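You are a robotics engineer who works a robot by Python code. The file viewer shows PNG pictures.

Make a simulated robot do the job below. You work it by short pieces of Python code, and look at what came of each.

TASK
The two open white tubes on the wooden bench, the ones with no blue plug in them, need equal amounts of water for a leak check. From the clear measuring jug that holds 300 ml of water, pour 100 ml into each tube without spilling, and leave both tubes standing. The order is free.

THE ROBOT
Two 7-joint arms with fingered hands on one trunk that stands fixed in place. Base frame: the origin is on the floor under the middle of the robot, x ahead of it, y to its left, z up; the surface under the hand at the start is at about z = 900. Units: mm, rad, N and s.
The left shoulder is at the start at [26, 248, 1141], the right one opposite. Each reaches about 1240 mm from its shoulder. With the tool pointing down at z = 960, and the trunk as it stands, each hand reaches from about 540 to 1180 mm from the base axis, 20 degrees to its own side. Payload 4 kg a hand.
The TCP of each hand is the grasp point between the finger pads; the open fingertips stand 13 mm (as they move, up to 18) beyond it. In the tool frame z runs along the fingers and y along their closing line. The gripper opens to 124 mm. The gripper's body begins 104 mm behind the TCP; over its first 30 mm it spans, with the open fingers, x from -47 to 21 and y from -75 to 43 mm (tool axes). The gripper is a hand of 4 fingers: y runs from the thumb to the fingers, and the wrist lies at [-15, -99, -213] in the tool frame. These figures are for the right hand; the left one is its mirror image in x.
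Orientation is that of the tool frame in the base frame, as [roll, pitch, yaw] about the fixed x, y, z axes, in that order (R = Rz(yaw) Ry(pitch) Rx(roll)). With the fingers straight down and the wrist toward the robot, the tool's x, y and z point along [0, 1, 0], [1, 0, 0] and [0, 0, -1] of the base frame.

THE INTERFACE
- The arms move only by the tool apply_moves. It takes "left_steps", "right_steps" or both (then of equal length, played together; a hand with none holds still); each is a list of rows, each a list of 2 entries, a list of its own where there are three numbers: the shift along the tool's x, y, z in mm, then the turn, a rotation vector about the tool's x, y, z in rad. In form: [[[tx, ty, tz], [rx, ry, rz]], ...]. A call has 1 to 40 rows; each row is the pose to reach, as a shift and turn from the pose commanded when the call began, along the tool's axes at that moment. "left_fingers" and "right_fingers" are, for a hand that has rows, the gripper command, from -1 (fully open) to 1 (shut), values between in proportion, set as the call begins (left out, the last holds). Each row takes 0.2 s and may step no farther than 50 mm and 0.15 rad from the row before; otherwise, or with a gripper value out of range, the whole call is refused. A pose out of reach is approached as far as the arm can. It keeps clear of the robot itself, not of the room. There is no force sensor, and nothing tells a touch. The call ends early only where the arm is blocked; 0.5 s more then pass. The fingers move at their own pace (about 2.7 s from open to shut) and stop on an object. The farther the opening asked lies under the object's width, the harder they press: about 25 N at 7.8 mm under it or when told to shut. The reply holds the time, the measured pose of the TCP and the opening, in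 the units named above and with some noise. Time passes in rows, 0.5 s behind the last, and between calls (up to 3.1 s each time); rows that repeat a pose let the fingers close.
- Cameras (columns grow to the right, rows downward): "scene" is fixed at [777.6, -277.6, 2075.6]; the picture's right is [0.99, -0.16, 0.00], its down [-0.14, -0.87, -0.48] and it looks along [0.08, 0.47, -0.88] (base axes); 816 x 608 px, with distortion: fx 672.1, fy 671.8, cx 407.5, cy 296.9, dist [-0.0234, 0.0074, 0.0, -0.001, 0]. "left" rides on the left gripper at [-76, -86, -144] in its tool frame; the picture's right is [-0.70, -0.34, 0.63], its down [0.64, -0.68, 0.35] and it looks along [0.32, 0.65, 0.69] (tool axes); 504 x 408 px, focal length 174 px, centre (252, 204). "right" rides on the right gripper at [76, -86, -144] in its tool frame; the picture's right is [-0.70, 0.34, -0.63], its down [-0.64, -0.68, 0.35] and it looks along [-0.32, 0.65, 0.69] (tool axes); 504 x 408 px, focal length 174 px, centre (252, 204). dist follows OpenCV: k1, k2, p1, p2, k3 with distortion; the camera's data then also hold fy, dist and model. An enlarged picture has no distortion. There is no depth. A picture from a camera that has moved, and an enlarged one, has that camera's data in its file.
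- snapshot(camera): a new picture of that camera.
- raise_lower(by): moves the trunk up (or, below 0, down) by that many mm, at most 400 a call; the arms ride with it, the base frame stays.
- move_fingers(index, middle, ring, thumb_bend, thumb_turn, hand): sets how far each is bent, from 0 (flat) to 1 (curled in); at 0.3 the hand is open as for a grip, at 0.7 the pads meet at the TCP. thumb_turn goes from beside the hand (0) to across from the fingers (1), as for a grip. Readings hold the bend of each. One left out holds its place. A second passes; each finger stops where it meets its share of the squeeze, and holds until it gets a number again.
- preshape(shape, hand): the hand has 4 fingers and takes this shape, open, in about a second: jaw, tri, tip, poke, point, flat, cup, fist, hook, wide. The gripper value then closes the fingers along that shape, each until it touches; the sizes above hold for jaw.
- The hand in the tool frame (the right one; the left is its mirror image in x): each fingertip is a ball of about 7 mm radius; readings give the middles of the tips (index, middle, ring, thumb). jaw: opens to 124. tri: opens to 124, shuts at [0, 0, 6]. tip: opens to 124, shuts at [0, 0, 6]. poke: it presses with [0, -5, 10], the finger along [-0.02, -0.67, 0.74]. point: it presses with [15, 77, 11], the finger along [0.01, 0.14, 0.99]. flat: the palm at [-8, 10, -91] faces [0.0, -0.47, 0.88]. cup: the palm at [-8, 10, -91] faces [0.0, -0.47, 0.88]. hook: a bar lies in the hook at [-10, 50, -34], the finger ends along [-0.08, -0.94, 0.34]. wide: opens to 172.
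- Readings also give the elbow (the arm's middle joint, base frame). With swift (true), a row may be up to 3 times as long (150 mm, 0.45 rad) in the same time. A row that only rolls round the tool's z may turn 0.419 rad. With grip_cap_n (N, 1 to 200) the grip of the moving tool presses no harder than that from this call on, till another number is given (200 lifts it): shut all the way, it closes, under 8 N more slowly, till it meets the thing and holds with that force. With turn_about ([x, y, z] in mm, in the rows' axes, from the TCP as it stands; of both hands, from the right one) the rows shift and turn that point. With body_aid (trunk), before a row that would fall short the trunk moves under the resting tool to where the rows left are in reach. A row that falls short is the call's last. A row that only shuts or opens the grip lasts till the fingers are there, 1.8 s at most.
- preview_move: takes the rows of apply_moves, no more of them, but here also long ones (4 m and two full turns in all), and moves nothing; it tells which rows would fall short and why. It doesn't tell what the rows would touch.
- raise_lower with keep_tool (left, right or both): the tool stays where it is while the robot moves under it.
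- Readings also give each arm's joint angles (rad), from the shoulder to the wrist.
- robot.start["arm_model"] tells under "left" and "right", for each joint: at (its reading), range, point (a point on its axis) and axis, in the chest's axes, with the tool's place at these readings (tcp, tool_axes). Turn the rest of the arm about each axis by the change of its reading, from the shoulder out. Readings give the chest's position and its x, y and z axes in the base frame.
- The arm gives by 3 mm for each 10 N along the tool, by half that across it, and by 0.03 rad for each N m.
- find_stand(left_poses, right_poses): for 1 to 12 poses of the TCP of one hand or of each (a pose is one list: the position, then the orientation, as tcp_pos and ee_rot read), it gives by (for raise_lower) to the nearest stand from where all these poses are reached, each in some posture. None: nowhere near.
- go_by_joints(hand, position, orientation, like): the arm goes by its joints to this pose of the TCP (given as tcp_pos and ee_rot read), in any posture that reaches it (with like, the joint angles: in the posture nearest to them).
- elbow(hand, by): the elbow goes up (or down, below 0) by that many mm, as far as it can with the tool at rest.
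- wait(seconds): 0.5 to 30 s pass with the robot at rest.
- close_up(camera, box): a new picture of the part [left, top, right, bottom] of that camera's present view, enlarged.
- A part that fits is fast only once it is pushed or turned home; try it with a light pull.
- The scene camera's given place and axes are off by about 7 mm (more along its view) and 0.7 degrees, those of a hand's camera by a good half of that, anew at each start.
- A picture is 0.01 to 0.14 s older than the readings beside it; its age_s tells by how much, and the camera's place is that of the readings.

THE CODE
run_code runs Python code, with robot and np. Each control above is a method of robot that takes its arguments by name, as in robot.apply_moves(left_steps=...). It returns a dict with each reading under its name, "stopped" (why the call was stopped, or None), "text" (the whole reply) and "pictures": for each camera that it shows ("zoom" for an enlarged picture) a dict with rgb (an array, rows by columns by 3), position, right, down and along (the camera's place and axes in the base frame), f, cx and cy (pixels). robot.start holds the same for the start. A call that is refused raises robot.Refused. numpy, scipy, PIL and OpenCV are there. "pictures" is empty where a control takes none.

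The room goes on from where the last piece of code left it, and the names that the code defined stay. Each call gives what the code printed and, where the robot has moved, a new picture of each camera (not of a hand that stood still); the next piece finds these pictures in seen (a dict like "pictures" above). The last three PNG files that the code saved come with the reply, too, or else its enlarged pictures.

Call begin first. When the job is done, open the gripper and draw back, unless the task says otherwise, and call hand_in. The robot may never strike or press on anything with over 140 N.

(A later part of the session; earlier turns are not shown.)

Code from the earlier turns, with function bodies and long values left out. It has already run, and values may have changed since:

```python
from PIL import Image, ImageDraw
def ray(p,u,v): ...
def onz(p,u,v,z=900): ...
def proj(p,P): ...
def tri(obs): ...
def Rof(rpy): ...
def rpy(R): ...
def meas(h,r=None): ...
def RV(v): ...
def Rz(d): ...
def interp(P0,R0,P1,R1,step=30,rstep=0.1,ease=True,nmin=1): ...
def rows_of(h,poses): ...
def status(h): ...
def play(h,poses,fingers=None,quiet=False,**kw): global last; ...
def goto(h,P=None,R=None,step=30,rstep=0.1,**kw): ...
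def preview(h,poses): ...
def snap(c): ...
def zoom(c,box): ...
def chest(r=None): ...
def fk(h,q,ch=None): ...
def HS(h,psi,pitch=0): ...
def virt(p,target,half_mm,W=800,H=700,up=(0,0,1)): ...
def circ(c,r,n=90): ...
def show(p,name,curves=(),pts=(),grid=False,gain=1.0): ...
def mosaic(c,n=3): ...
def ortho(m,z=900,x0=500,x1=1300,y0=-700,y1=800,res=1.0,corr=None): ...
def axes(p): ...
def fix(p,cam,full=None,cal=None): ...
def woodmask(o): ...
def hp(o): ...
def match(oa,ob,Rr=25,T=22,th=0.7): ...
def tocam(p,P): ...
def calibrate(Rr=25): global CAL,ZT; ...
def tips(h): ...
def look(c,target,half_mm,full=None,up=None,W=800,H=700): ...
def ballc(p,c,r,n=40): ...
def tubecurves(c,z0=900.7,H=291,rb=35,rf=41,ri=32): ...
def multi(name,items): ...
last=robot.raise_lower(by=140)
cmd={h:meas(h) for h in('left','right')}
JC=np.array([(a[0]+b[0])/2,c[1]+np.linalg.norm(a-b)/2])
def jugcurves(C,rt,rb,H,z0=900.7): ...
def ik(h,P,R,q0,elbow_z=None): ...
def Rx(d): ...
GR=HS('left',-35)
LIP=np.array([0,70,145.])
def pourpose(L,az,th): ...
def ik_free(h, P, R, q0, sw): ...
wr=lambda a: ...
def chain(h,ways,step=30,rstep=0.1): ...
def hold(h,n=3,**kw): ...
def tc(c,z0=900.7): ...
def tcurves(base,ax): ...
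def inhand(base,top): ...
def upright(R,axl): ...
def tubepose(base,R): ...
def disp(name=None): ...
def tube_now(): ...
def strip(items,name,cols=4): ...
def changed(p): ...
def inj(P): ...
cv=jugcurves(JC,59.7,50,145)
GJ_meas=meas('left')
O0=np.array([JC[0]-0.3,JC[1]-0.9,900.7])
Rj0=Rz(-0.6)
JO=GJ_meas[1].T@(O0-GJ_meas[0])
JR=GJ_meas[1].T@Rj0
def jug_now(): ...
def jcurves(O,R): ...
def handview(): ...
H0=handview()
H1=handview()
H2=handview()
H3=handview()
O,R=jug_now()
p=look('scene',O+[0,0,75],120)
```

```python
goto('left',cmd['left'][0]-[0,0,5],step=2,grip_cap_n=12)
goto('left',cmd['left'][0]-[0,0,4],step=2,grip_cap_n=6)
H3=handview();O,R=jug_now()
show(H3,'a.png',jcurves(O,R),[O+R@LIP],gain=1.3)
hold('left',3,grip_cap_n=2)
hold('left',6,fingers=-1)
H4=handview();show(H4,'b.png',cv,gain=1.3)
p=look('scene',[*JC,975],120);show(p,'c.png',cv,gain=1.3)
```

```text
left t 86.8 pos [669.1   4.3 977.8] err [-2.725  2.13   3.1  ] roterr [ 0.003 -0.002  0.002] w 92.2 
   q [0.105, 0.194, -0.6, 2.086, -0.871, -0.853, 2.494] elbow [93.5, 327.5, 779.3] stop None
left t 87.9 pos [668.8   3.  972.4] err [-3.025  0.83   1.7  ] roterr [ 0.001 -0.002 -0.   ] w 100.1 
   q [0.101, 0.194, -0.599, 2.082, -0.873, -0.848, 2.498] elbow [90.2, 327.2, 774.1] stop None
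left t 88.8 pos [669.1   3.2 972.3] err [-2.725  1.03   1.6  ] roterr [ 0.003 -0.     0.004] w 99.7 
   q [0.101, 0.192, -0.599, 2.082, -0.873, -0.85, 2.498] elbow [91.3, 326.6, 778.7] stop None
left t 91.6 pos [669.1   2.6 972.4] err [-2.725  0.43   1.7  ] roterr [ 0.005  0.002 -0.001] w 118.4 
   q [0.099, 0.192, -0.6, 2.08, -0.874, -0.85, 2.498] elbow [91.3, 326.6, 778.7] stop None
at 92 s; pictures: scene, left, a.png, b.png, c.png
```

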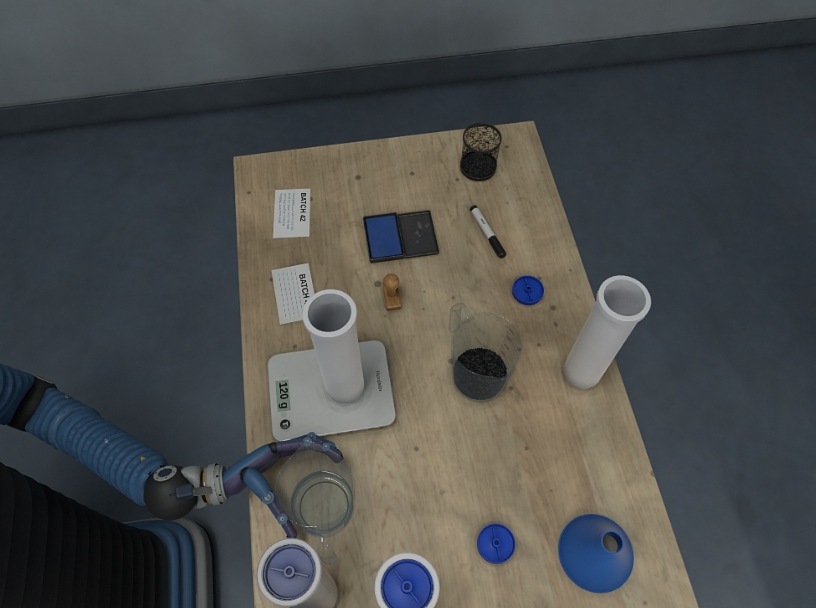

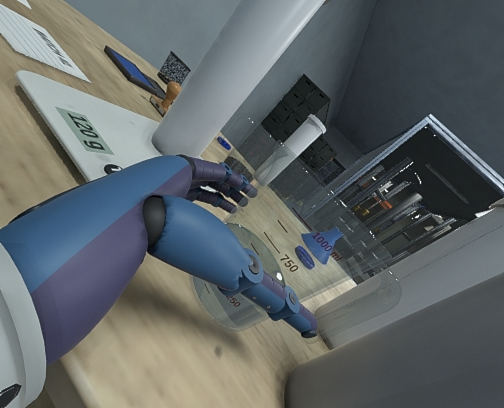

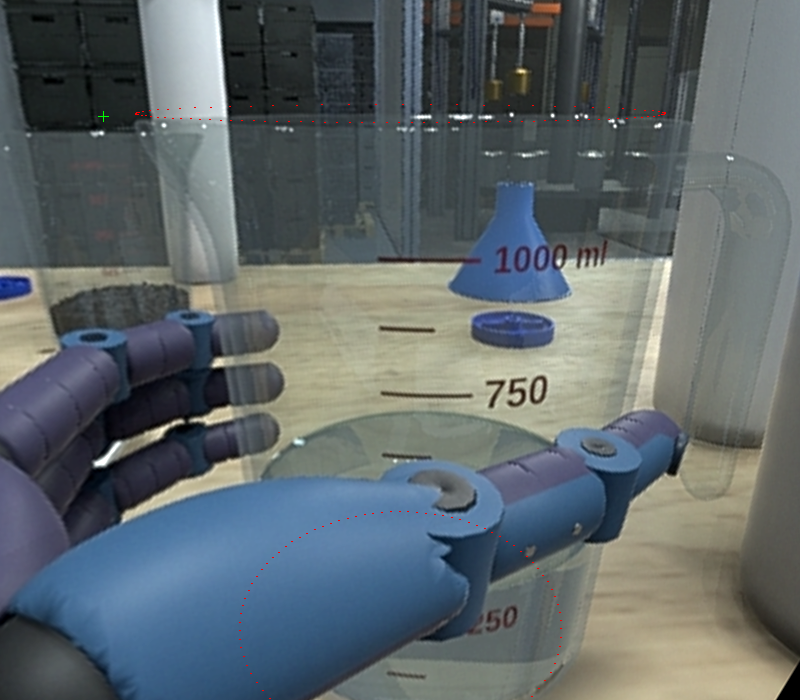

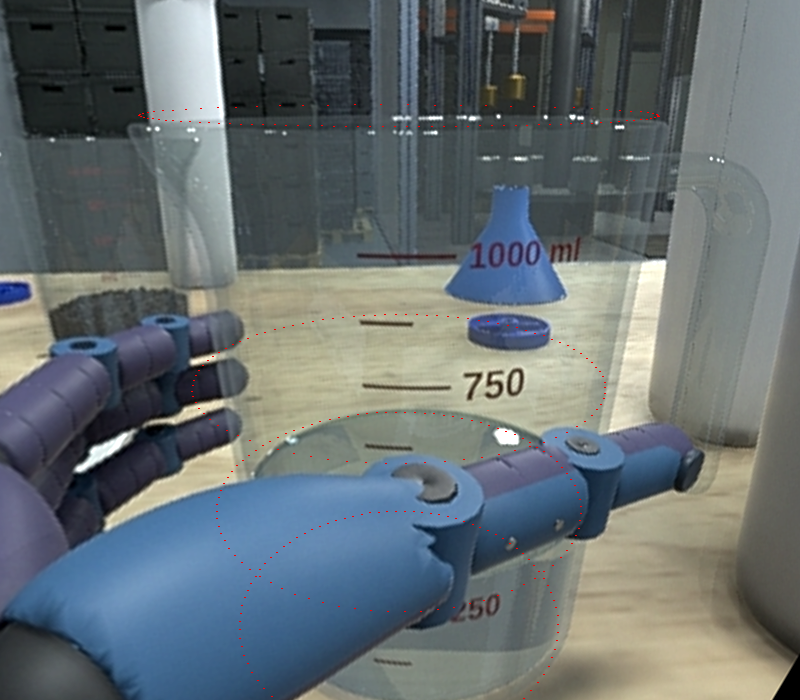

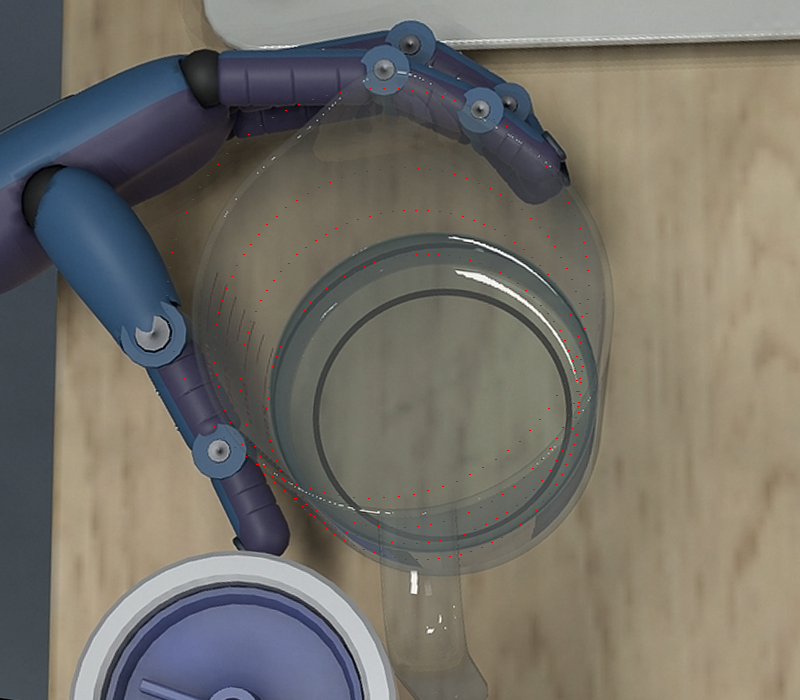

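```python
hold('left',5,fingers=-1);print(last['left_fingertips'],last['left_bend'])
P,R=meas('left')
def tl(pic,u,v,x): 
    return R.T@(onz(pic,u,v,P[2]-x)-P)
for n,(u,v,x) in dict(iMCP=(203,78,-17),iPIP=(385,69,-19),iDIP=(482,108,-17),itip=(545,182,-8),tCMC=(45,195,-5),tMCP=(153,333,-10),tIP=(219,450,-9),ttip=(265,530,0),palm1=(228,135,-8),palm2=(180,180,-8),palm3=(135,205,-8),tm1=(135,215,0),tm2=(170,265,0),tm3=(182,310,0)).items():
    print(n,tl(p,u,v,x))
p=look('scene',[JC[0]-30,JC[1],975],140);show(p,'c.png',[],tips('left'),gain=1.3)
```

```text
left t 92.7 pos [669.    2.5 972.4] err [-2.825  0.33   1.7  ] roterr [ 0.005  0.002 -0.001] w 116.1 
   q [0.099, 0.192, -0.6, 2.08, -0.874, -0.85, 2.498] elbow [91.3, 326.6, 778.7] stop None
[[-7.3, 68.8, 4.6], [8.9, 69.0, 5.3], [26.6, 69.1, 1.6], [0.1, -65.9, 3.3]] [0.3, 0.3, 0.3, 0.21, 0.98]
iMCP [-16.437  33.499 -92.976]
iPIP [-18.568  65.856 -47.752]
iDIP [-16.704  72.297 -16.751]
itip [-7.858 65.549 10.27 ]
tCMC [  -4.487  -21.508 -115.463]
tMCP [ -9.81  -38.724 -60.829]
tIP [ -9.05  -56.661 -23.471]
ttip [ -0.201 -67.917   0.125]
palm1 [ -7.535  24.572 -78.679]
palm2 [ -7.573   4.878 -82.631]
palm3 [ -7.58   -9.141 -89.512]
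tm1 [  0.418 -10.609 -90.048]
tm2 [  0.307 -17.446 -71.761]
tm3 [  0.223 -26.861 -60.405]
at 93 s; pictures: scene, c.png
```

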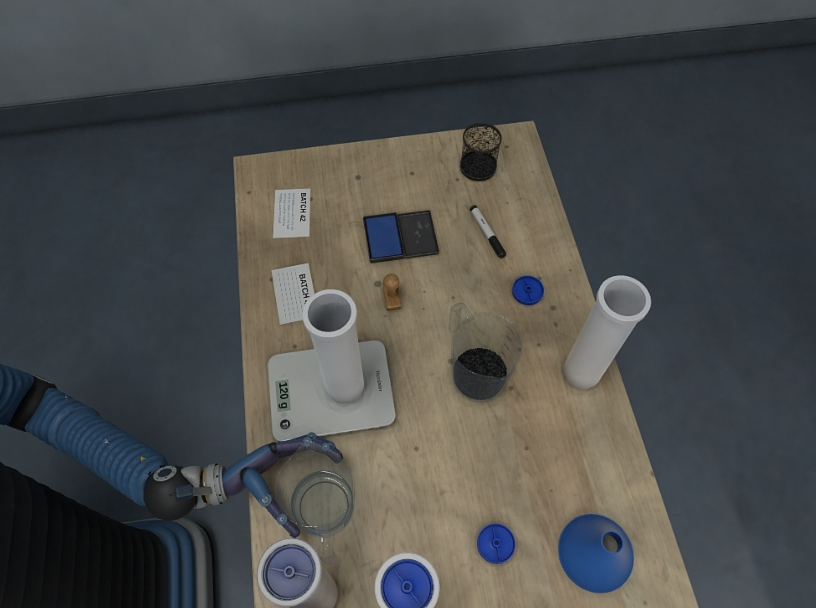

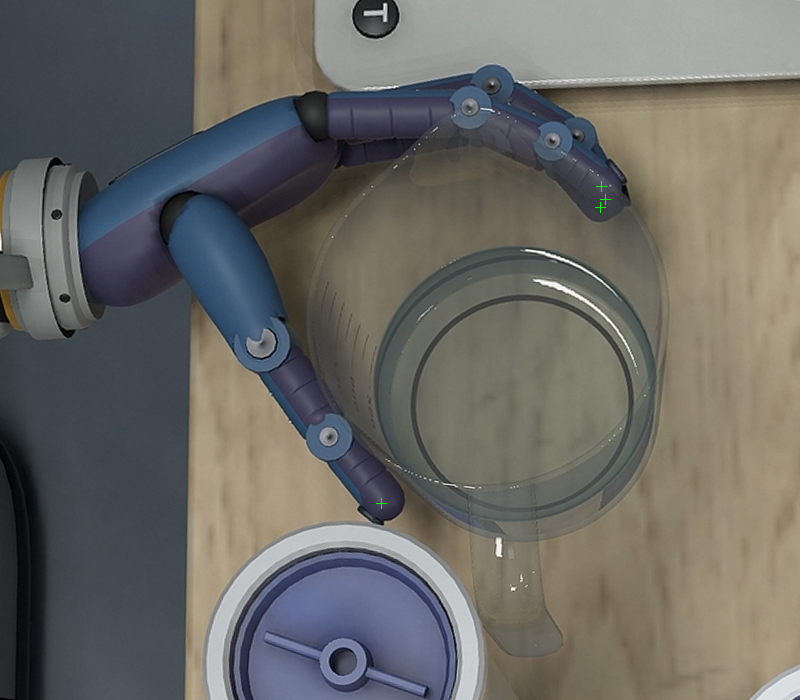

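```python
hold('left',6,fingers=-1,grip_cap_n=30);print(last['left_fingertips'],last['left_bend'])
p=look('scene',[JC[0]-20,JC[1]-10,975],140,H=800)
JC2=JC+[7,-5.5]
show(p,'a.png',jugcurves(JC2,59.7,50,145),tips('left'),gain=1.3)
```

```text
left t 96.2 pos [669.    2.5 972.5] err [-2.825  0.33   1.8  ] roterr [ 0.005  0.002 -0.001] w 116.1 
   q [0.099, 0.192, -0.6, 2.08, -0.874, -0.85, 2.498] elbow [91.3, 326.6, 778.7] stop None
[[-7.3, 68.8, 4.6], [8.9, 69.0, 5.3], [26.6, 69.1, 1.6], [0.1, -65.9, 3.3]] [0.3, 0.3, 0.3, 0.21, 0.98]
at 96 s; pictures: scene, a.png
```

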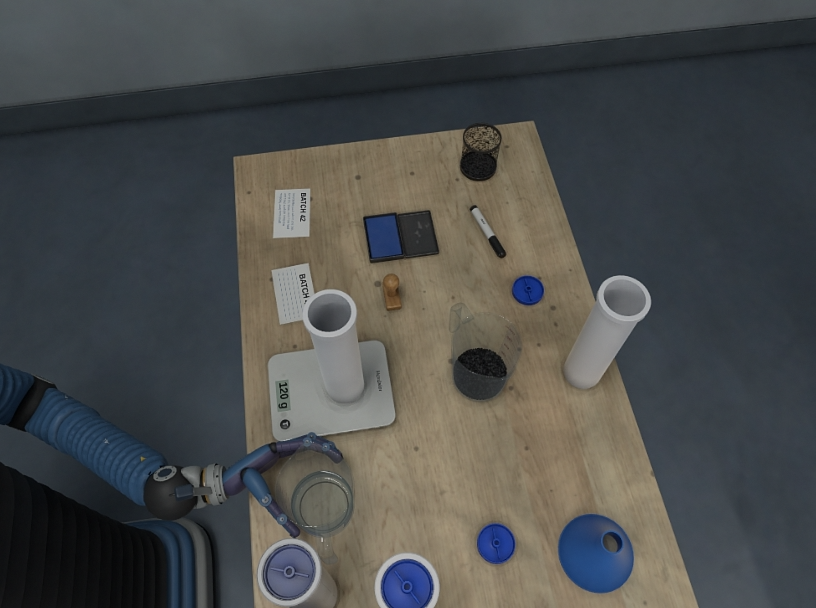

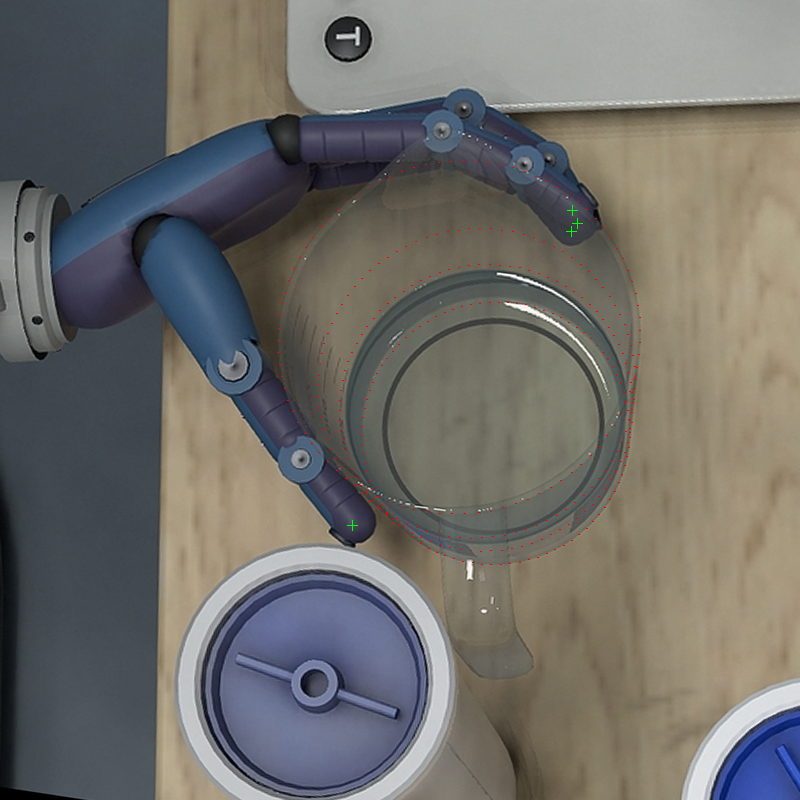

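```python
last=robot.preshape(shape='wide',hand='left');status('left');print(last['left_fingertips'],last['left_bend'])
hold('left',4);print(last['left_fingertips'],last['left_bend'])
p=look('scene',[JC[0]-20,JC[1],975],140,H=800)
show(p,'a.png',jugcurves(JC2,59.7,50,145),tips('left'),gain=1.3)
```

```text
left t 99.4 pos [669.    2.6 972.4] err [-2.825  0.43   1.7  ] roterr [ 0.005  0.002 -0.001] w 169.9 
   q [0.099, 0.192, -0.6, 2.08, -0.874, -0.85, 2.496] elbow [91.3, 326.6, 778.7] stop None
[[-8.1, 92.9, -11.4], [8.8, 91.4, -10.5], [25.3, 88.8, -13.1], [-1.3, -90.1, -14.5]] [0.17, 0.2, 0.19, 0.43, 0.96]
left t 100.3 pos [669.    2.5 972.5] err [-2.825  0.33   1.8  ] roterr [ 0.005  0.002 -0.001] w 171.2 
   q [0.099, 0.192, -0.6, 2.08, -0.874, -0.85, 2.498] elbow [91.3, 326.6, 778.7] stop None
[[-8.1, 92.9, -11.4], [8.7, 92.5, -12.8], [24.7, 93.5, -17.2], [0.6, -91.3, -14.5]] [0.17, 0.19, 0.16, 0.43, 0.96]
at 100 s; pictures: scene, left, a.png
```

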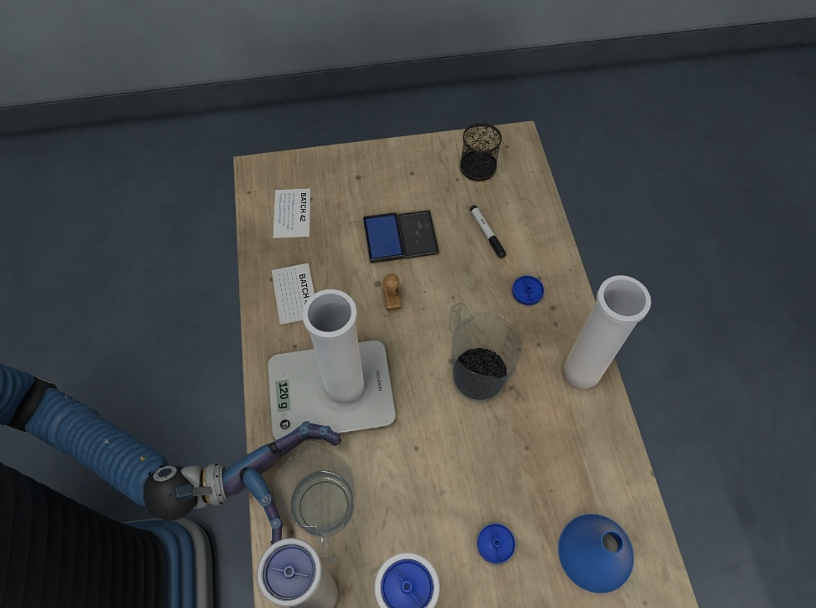

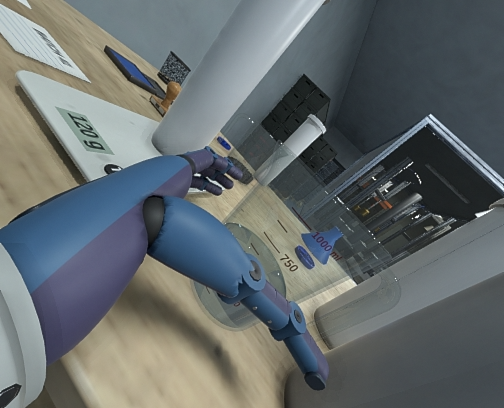

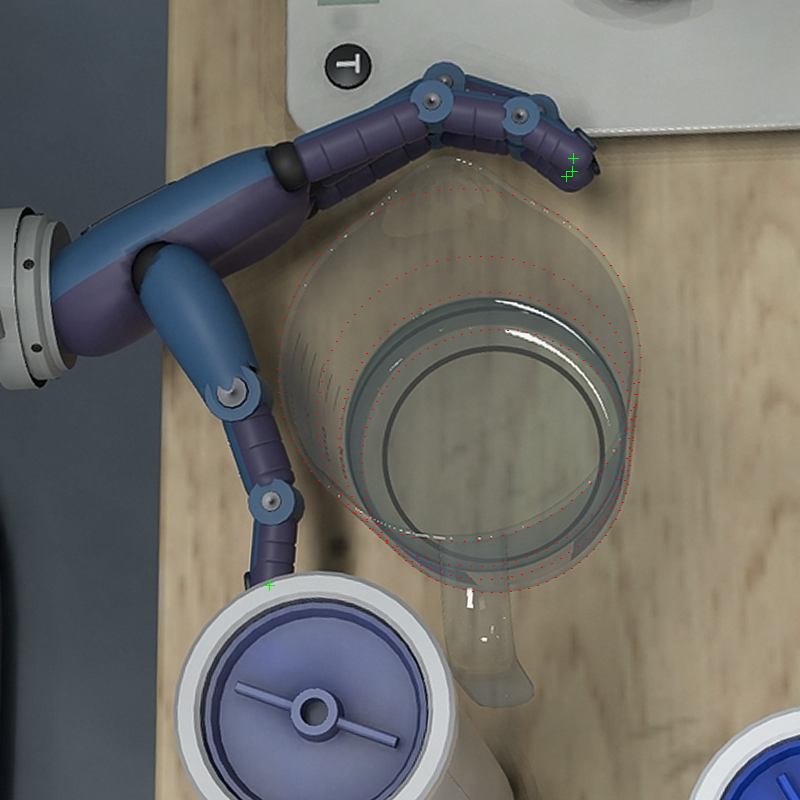

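```python
JC2=np.array([677.3,-4.8])
print(onz(p,316,711,1184))
tgt=np.array([*JC2,900.7+66])-GR[:,1]*13+GR[:,2]*18
off=meas('left')[0]-cmd['left'][0]
P=cmd['left'][0]
mid=P-GR[:,1]*((meas('left')[0]-tgt)@GR[:,1])
goto('left',mid,step=5)
goto('left',tgt-off*[0.6,0.6,0.6],step=6)
P,R=meas('left');print('jug centre in tool',R.T@(np.array([*JC2,P[2]])-P))
p=look('scene',[JC2[0]-20,JC2[1],975],130,H=800)
show(p,'a.png',jugcurves(JC2,59.7,50,145),tips('left'),gain=1.3)
p=look('left',[*JC2,985],110);show(p,'b.png',jugcurves(JC2,59.7,50,145),tips('left'),gain=1.3)
```

```text
[ 651.025 -139.222 1184.   ]
left t 101.6 pos [660.8  -8.3 974.7] err [-2.869  1.178  4.   ] roterr [ 0.005  0.002 -0.001] w 171.2 
   q [0.089, 0.173, -0.611, 2.086, -0.895, -0.853, 2.491] elbow [82.5, 316.9, 773.5] stop None
left t 103.5 pos [683.3 -24.9 967.1] err [-2.983  1.071  1.48 ] roterr [ 0.005  0.002 -0.001] w 171.2 
   q [0.124, 0.143, -0.616, 2.021, -0.911, -0.841, 2.506] elbow [100.9, 302.8, 771.9] stop None
jug centre in tool [  0.12   13.005 -16.458]
at 104 s; pictures: scene, left, a.png, b.png
```

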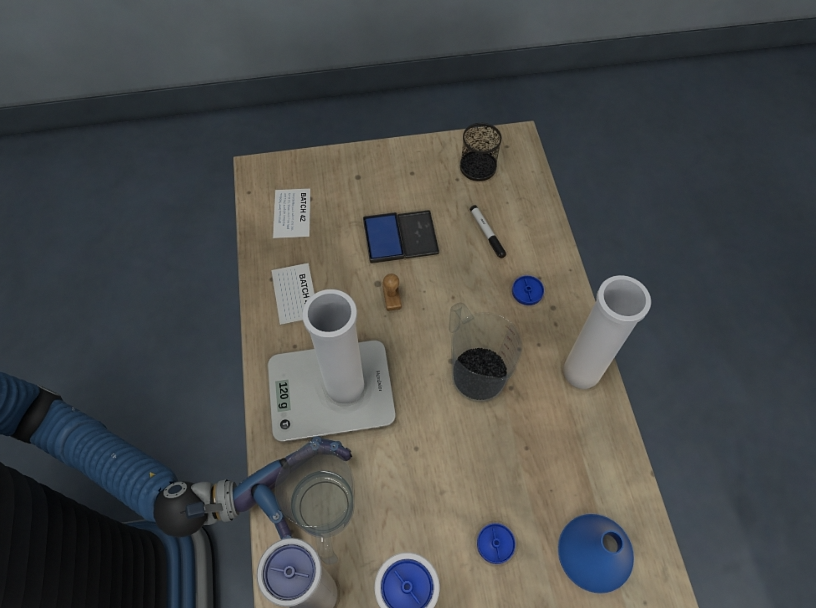

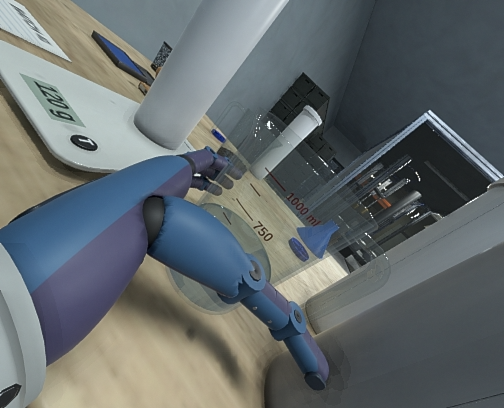

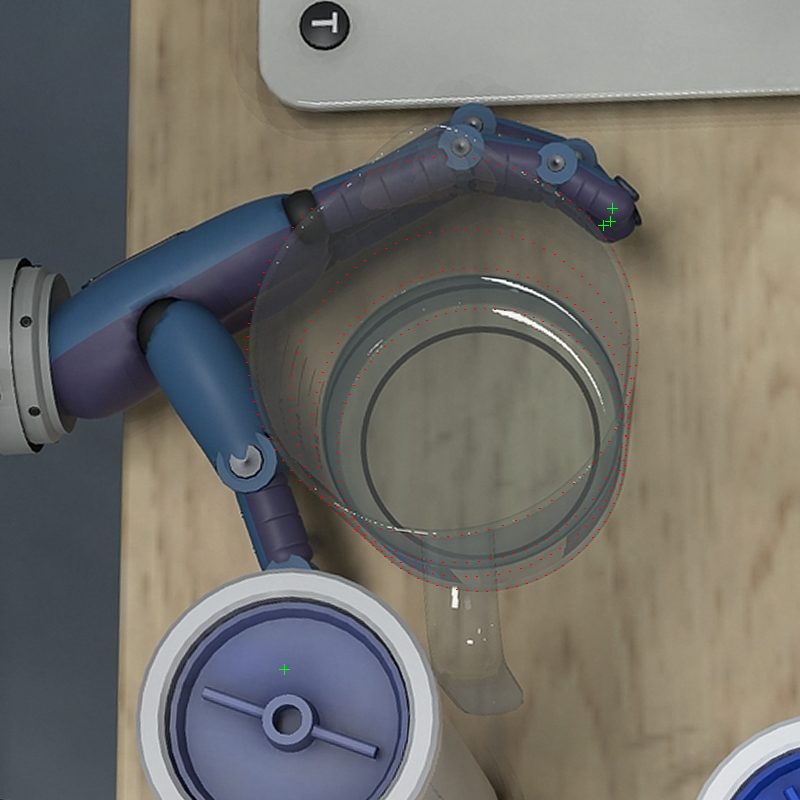

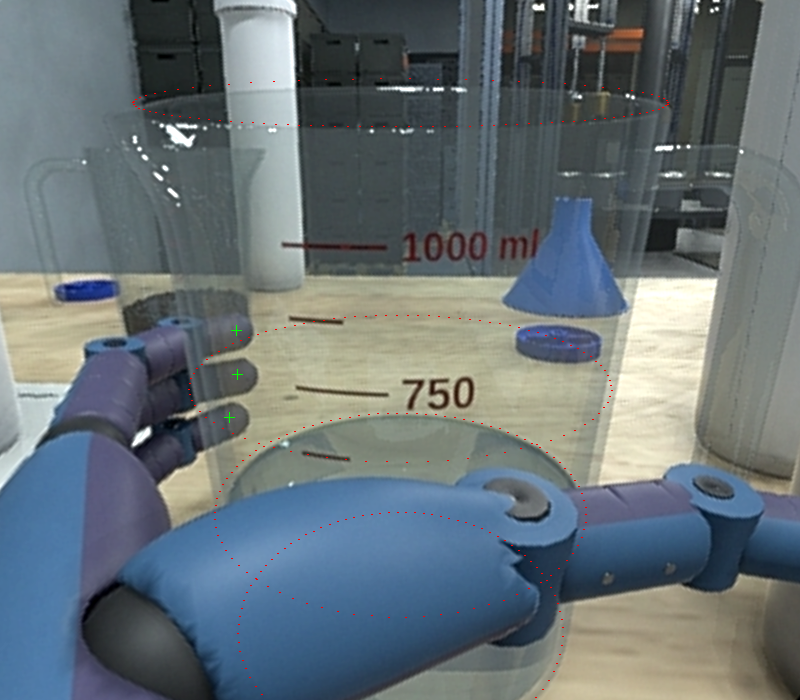

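```python
hold('left',4,fingers=-0.7);print(last['left_fingertips'],last['left_bend'])
goto('left',cmd['left'][0]+[8,-2.5,0],step=4)
P,R=meas('left');print('jug centre in tool',R.T@(np.array([*JC2,P[2]])-P));print(tips('left'))
p=look('scene',[JC2[0]-20,JC2[1],975],110,H=800)
show(p,'a.png',[circ([*JC2,P[2]],54.4),circ([*JC2,1045.7],59.7)],tips('left'),gain=1.3)
p=look('left',[*JC2,985],110);show(p,'b.png',[circ([*JC2,P[2]],54.4),circ([*JC2,1045.7],59.7)],tips('left'),gain=1.3)
```

```text
left t 105.7 pos [683.4 -24.9 967.1] err [-2.883  1.071  1.48 ] roterr [ 0.005  0.002 -0.001] w 145.9 
   q [0.126, 0.143, -0.616, 2.021, -0.909, -0.841, 2.506] elbow [100.9, 302.8, 771.9] stop None
[[-8.8, 81.8, -1.7], [8.8, 79.9, -1.7], [24.4, 80.9, -6.0], [0.4, -79.1, -3.9]] [0.23, 0.25, 0.24, 0.09, 0.97]
left t 107.0 pos [692.1 -27.5 967.5] err [-2.183  0.971  1.88 ] roterr [ 0.004 -0.001  0.001] w 146.0 
   q [0.143, 0.138, -0.62, 2.004, -0.909, -0.843, 2.512] elbow [113.8, 299.6, 779.8] stop None
jug centre in tool [  0.07   10.127 -25.135]
[[736.742  38.624 975.284]
 [736.487  38.996 958.985]
 [733.549  42.336 943.395]
 [642.828 -90.666 967.522]]
at 107 s; pictures: scene, left, a.png, b.png
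```

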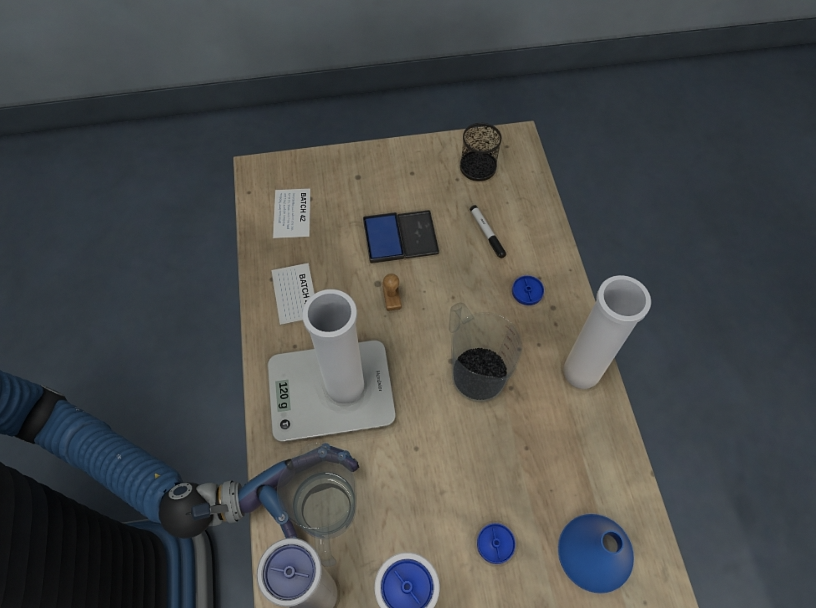

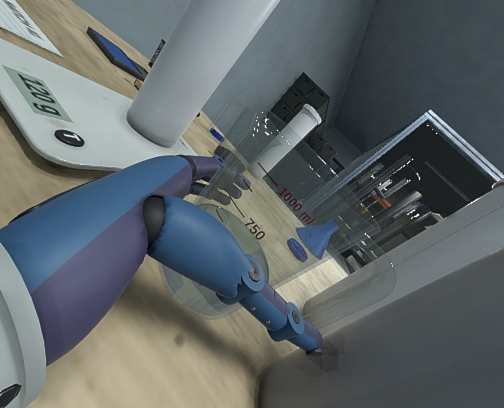

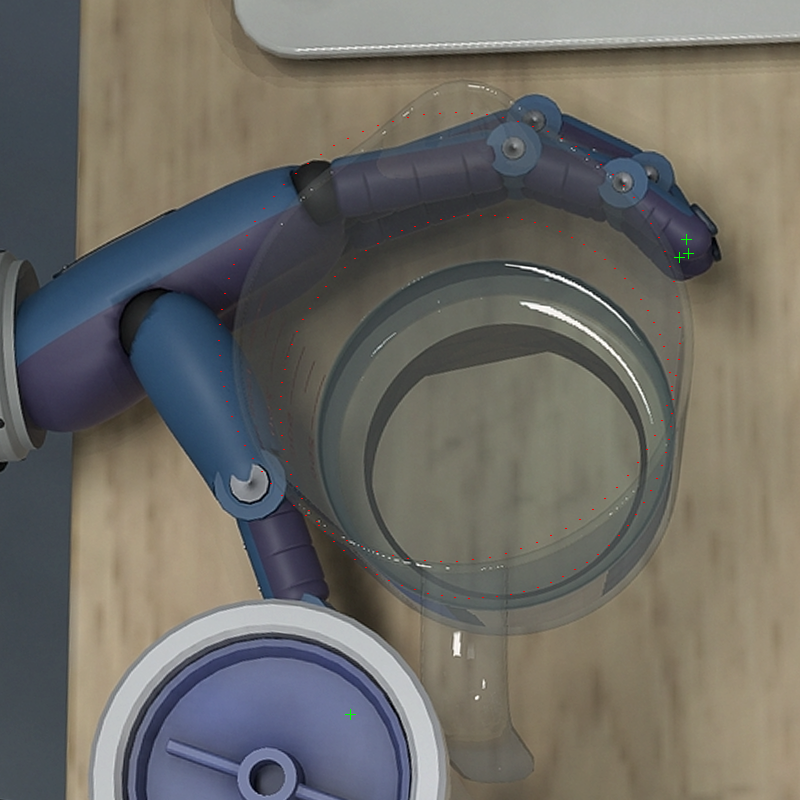

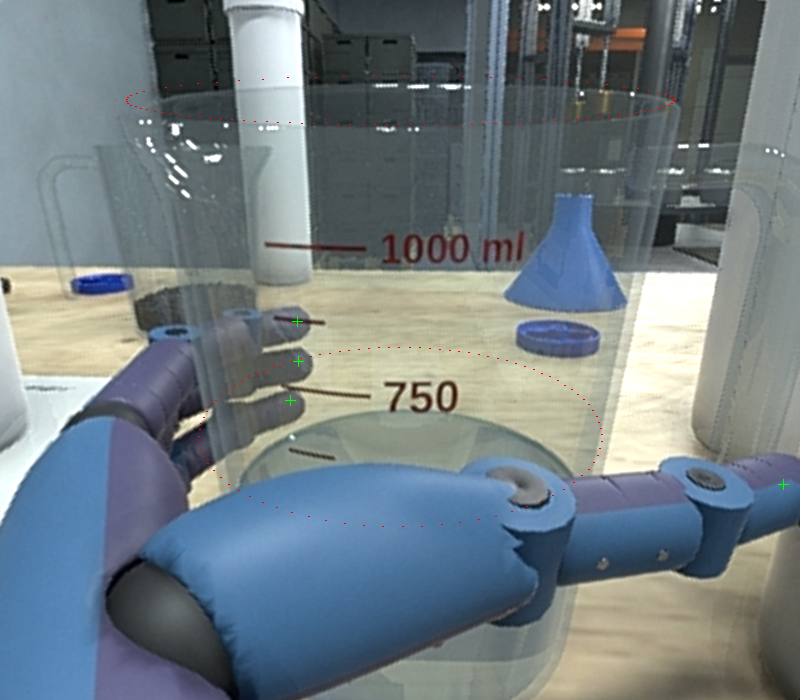

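```python
hold('left',8,fingers=1,grip_cap_n=6);print(last['left_fingertips'],last['left_bend'])
hold('left',5,fingers=1,grip_cap_n=14);print(last['left_fingertips'],last['left_bend'])
P,R=meas('left')
p=look('scene',[JC2[0]-20,JC2[1],975],110,H=800)
show(p,'a.png',[circ([*JC2,P[2]],54.4),circ([*JC2,1045.7],59.7)],tips('left'),gain=1.3)
p=look('left',[*JC2,985],130);show(p,'b.png',[circ([*JC2,P[2]],54.4),circ([*JC2,1045.7],59.7)],tips('left'),gain=1.3)
```

```text
left t 109.4 pos [692.2 -27.6 967.5] err [-2.083  0.871  1.88 ] roterr [ 0.005 -0.003 -0.001] w 122.5 
   q [0.143, 0.138, -0.62, 2.004, -0.908, -0.843, 2.512] elbow [110.8, 299.2, 773.9] stop None
[[-7.9, 73.5, 1.8], [8.5, 58.8, 4.5], [25.0, 63.5, -0.2], [0.3, -66.5, 1.3]] [0.28, 0.37, 0.33, 0.34, 0.98]
left t 110.9 pos [691.7 -27.7 967.8] err [-2.583  0.771  2.18 ] roterr [-0.002 -0.001  0.001] w 118.1 
   q [0.141, 0.138, -0.618, 2.004, -0.909, -0.84, 2.517] elbow [108.5, 298.4, 777.7] stop None
[[-7.8, 71.2, 3.4], [8.4, 60.0, 6.3], [24.9, 61.0, 0.0], [0.4, -68.0, 1.5]] [0.29, 0.37, 0.36, 0.33, 0.98]
at 111 s; pictures: scene, left, a.png, b.png
```

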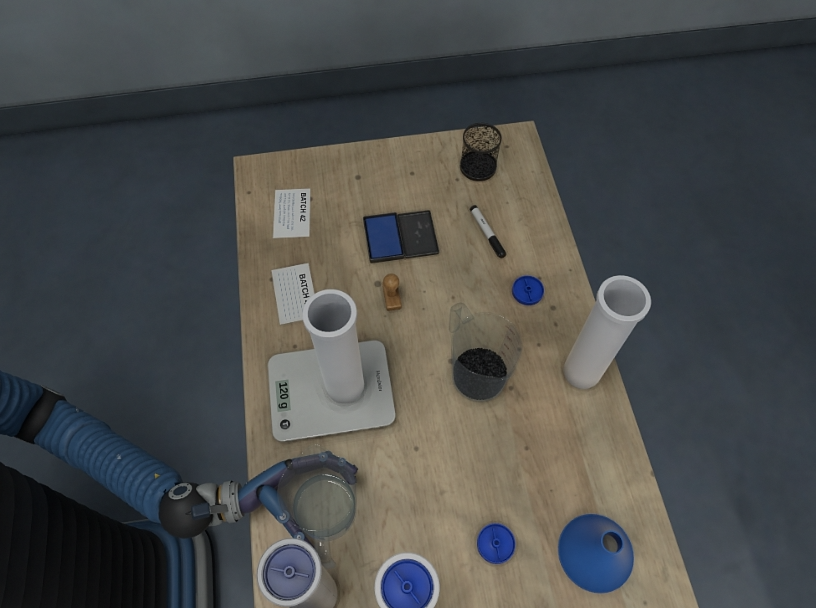

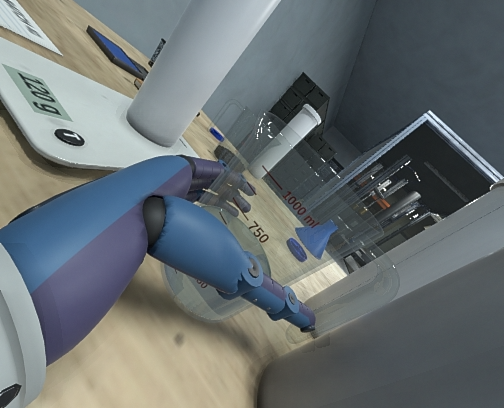

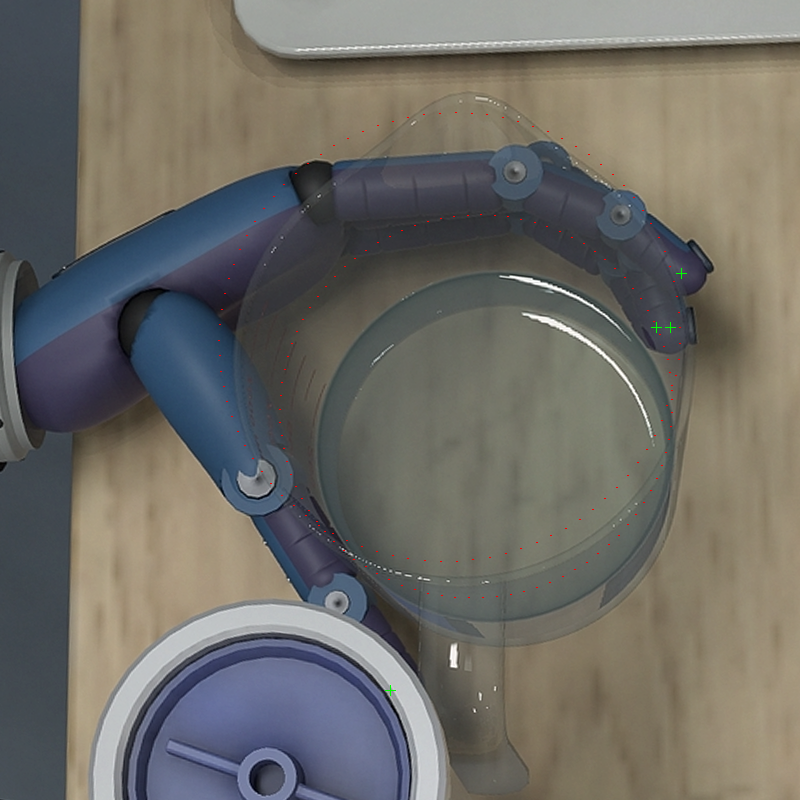

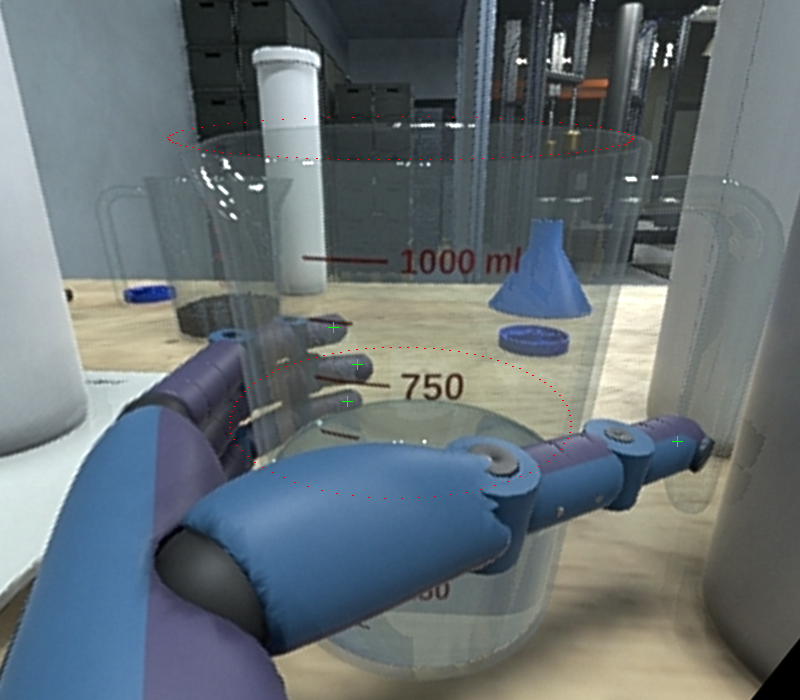

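```python
hold('left',6,fingers=1,grip_cap_n=25);print(last['left_fingertips'],last['left_bend'])
GJ_cmd=(cmd['left'][0].copy(),cmd['left'][1].copy());GJ_meas=meas('left')
HB=[150,70,420,340]
def hz(): return fix(zoom('left',HB),'left')
Z0=hz()
pS0=look('scene',[JC2[0],JC2[1]-10,975],110,H=800)
goto('left',cmd['left'][0]+[0,0,15],step=4);Z1=hz();print(last['left_fingertips'])
last=robot.wait(seconds=4);Z2=hz();print(last['left_fingertips'])
Image.fromarray(np.hstack([Z0['rgb'],Z1['rgb'],Z2['rgb']])).resize((int(Z0['rgb'].shape[1]*3*1.5),int(Z0['rgb'].shape[0]*1.5)),Image.BICUBIC).save('a.png')
pS1=look('scene',[JC2[0],JC2[1]-10,990],110,H=800)
show(pS0,'b.png',gain=1.3);show(pS1,'c.png',gain=1.3)
```

```text
left t 112.3 pos [692.  -27.4 967.9] err [-2.283  1.071  2.28 ] roterr [ 0.001 -0.003  0.001] w 107.1 
   q [0.141, 0.138, -0.618, 2.004, -0.911, -0.84, 2.519] elbow [108.5, 298.4, 777.7] stop None
[[-7.1, 67.3, 2.8], [8.4, 60.0, 6.3], [25.2, 61.1, 0.8], [0.0, -59.9, 3.6]] [0.32, 0.36, 0.36, 0.35, 0.98]
left t 113.8 pos [695.1 -27.6 980.8] err [0.817 0.871 0.18 ] roterr [ 0.002 -0.001 -0.001] w 107.7 
   q [0.154, 0.133, -0.616, 2.021, -0.881, -0.857, 2.482] elbow [117.6, 299.1, 777.0] stop None
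[[-7.1, 67.3, 2.8], [10.1, 58.6, 6.9], [25.7, 61.0, 1.1], [1.3, -62.3, 4.3]]
[[-6.8, 68.1, 2.7], [10.1, 58.6, 6.9], [25.7, 60.4, 1.4], [1.3, -62.3, 4.3]]
at 118 s; pictures: scene, left, b.png, c.png
```

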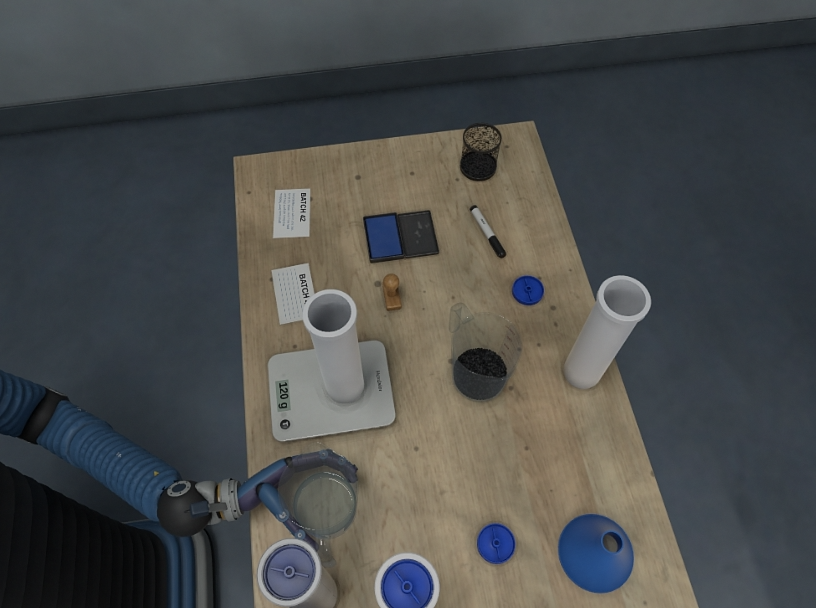

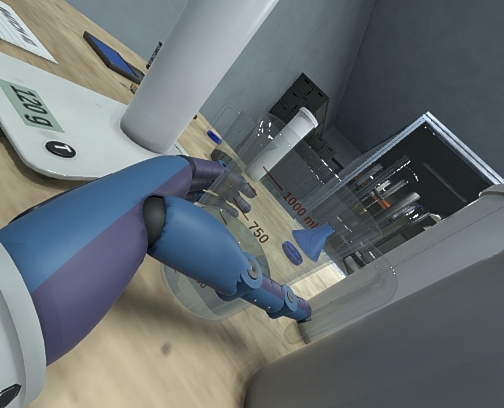

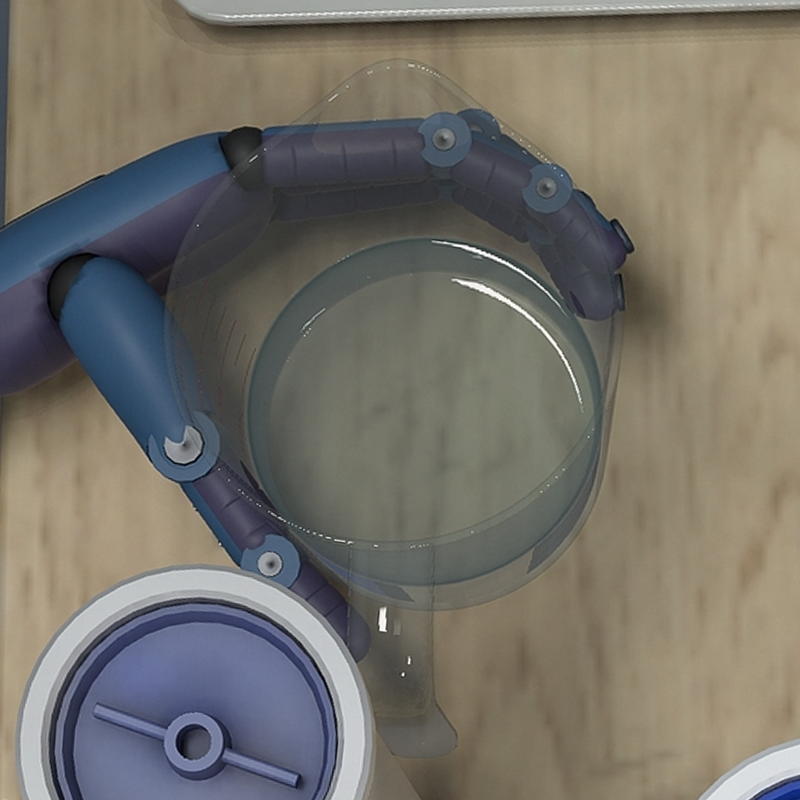

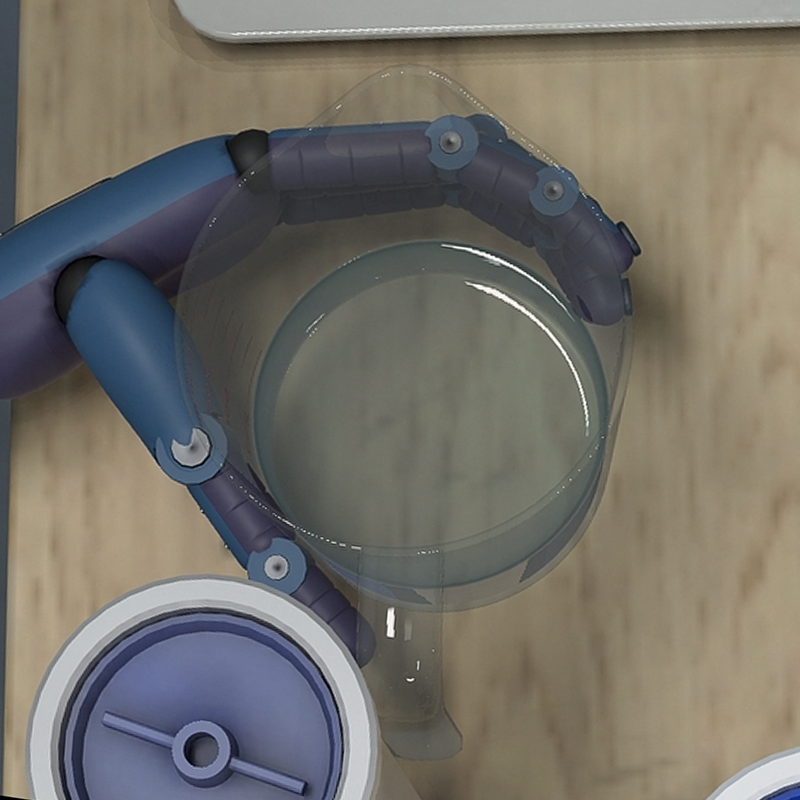

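View /workdir/runs/start0/a.png

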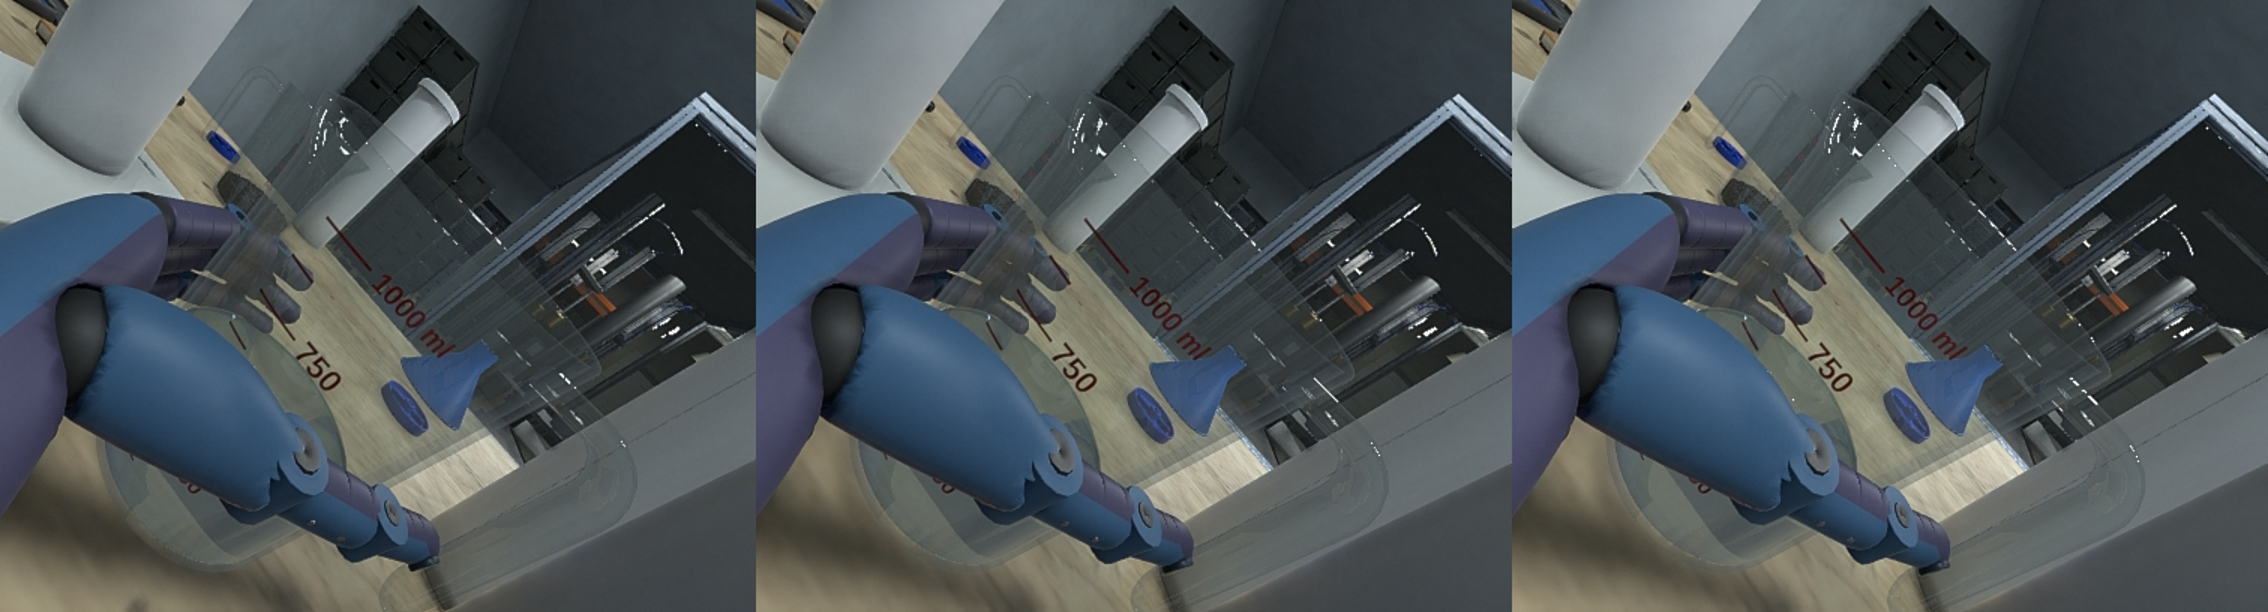

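```python
a=onz(pS0,165,305,1045.7);b=onz(pS0,623,305,1045.7);c=onz(pS0,394,548,1045.7);l=onz(pS0,400,58,1045.7);print(a,b,c,l)
C=np.array([(a[0]+b[0])/2,c[1]+59.7]);yaw=np.degrees(np.arctan2(-(l[0]-C[0]),l[1]-C[1]));print(C,yaw,np.linalg.norm(l[:2]-C))
O0=np.array([*C,900.7]);Rj0=Rz(yaw)
JO=GJ_meas[1].T@(O0-GJ_meas[0]);JR=GJ_meas[1].T@Rj0
show(pS0,'b.png',jcurves(O0,Rj0),[O0+Rj0@LIP],gain=1.3)
goto('left',cmd['left'][0]+[2,14,10],step=5)
goto('left',cmd['left'][0]+[-15,22,70],step=12)
O,R=jug_now();print(O,rpy(R))
p=look('scene',O+[0,0,75],110,H=800);show(p,'c.png',jcurves(O,R),[O+R@LIP],gain=1.3)
H1=handview();show(H1,'a.png',jcurves(O,R),[O+R@LIP],gain=1.3)
```

```text
[ 622.265   -4.671 1045.7  ] [ 741.182   -7.376 1045.7  ] [ 682.051  -69.999 1045.7  ] [ 683.587   60.795 1045.7  ]
[681.723 -10.299] -1.5017531520156693 71.1181898681351
left t 119.3 pos [696.4 -12.5 991.8] err [0.117 1.971 1.18 ] roterr [-0.     0.001 -0.   ] w 107.9 
   q [0.162, 0.157, -0.604, 2.046, -0.843, -0.869, 2.464] elbow [124.2, 307.5, 779.0] stop None
left t 121.6 pos [ 679.4    7.5 1062.7] err [-1.883 -0.029  2.08 ] roterr [-0.     0.001 -0.   ] w 108.2 
   q [0.243, 0.229, -0.628, 2.176, -0.71, -1.023, 2.384] elbow [159.8, 346.8, 794.6] stop None
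[668.913  24.532 995.515] [-0.001  0.003 -0.027]
at 122 s; pictures: scene, left, b.png, c.png, a.png
```

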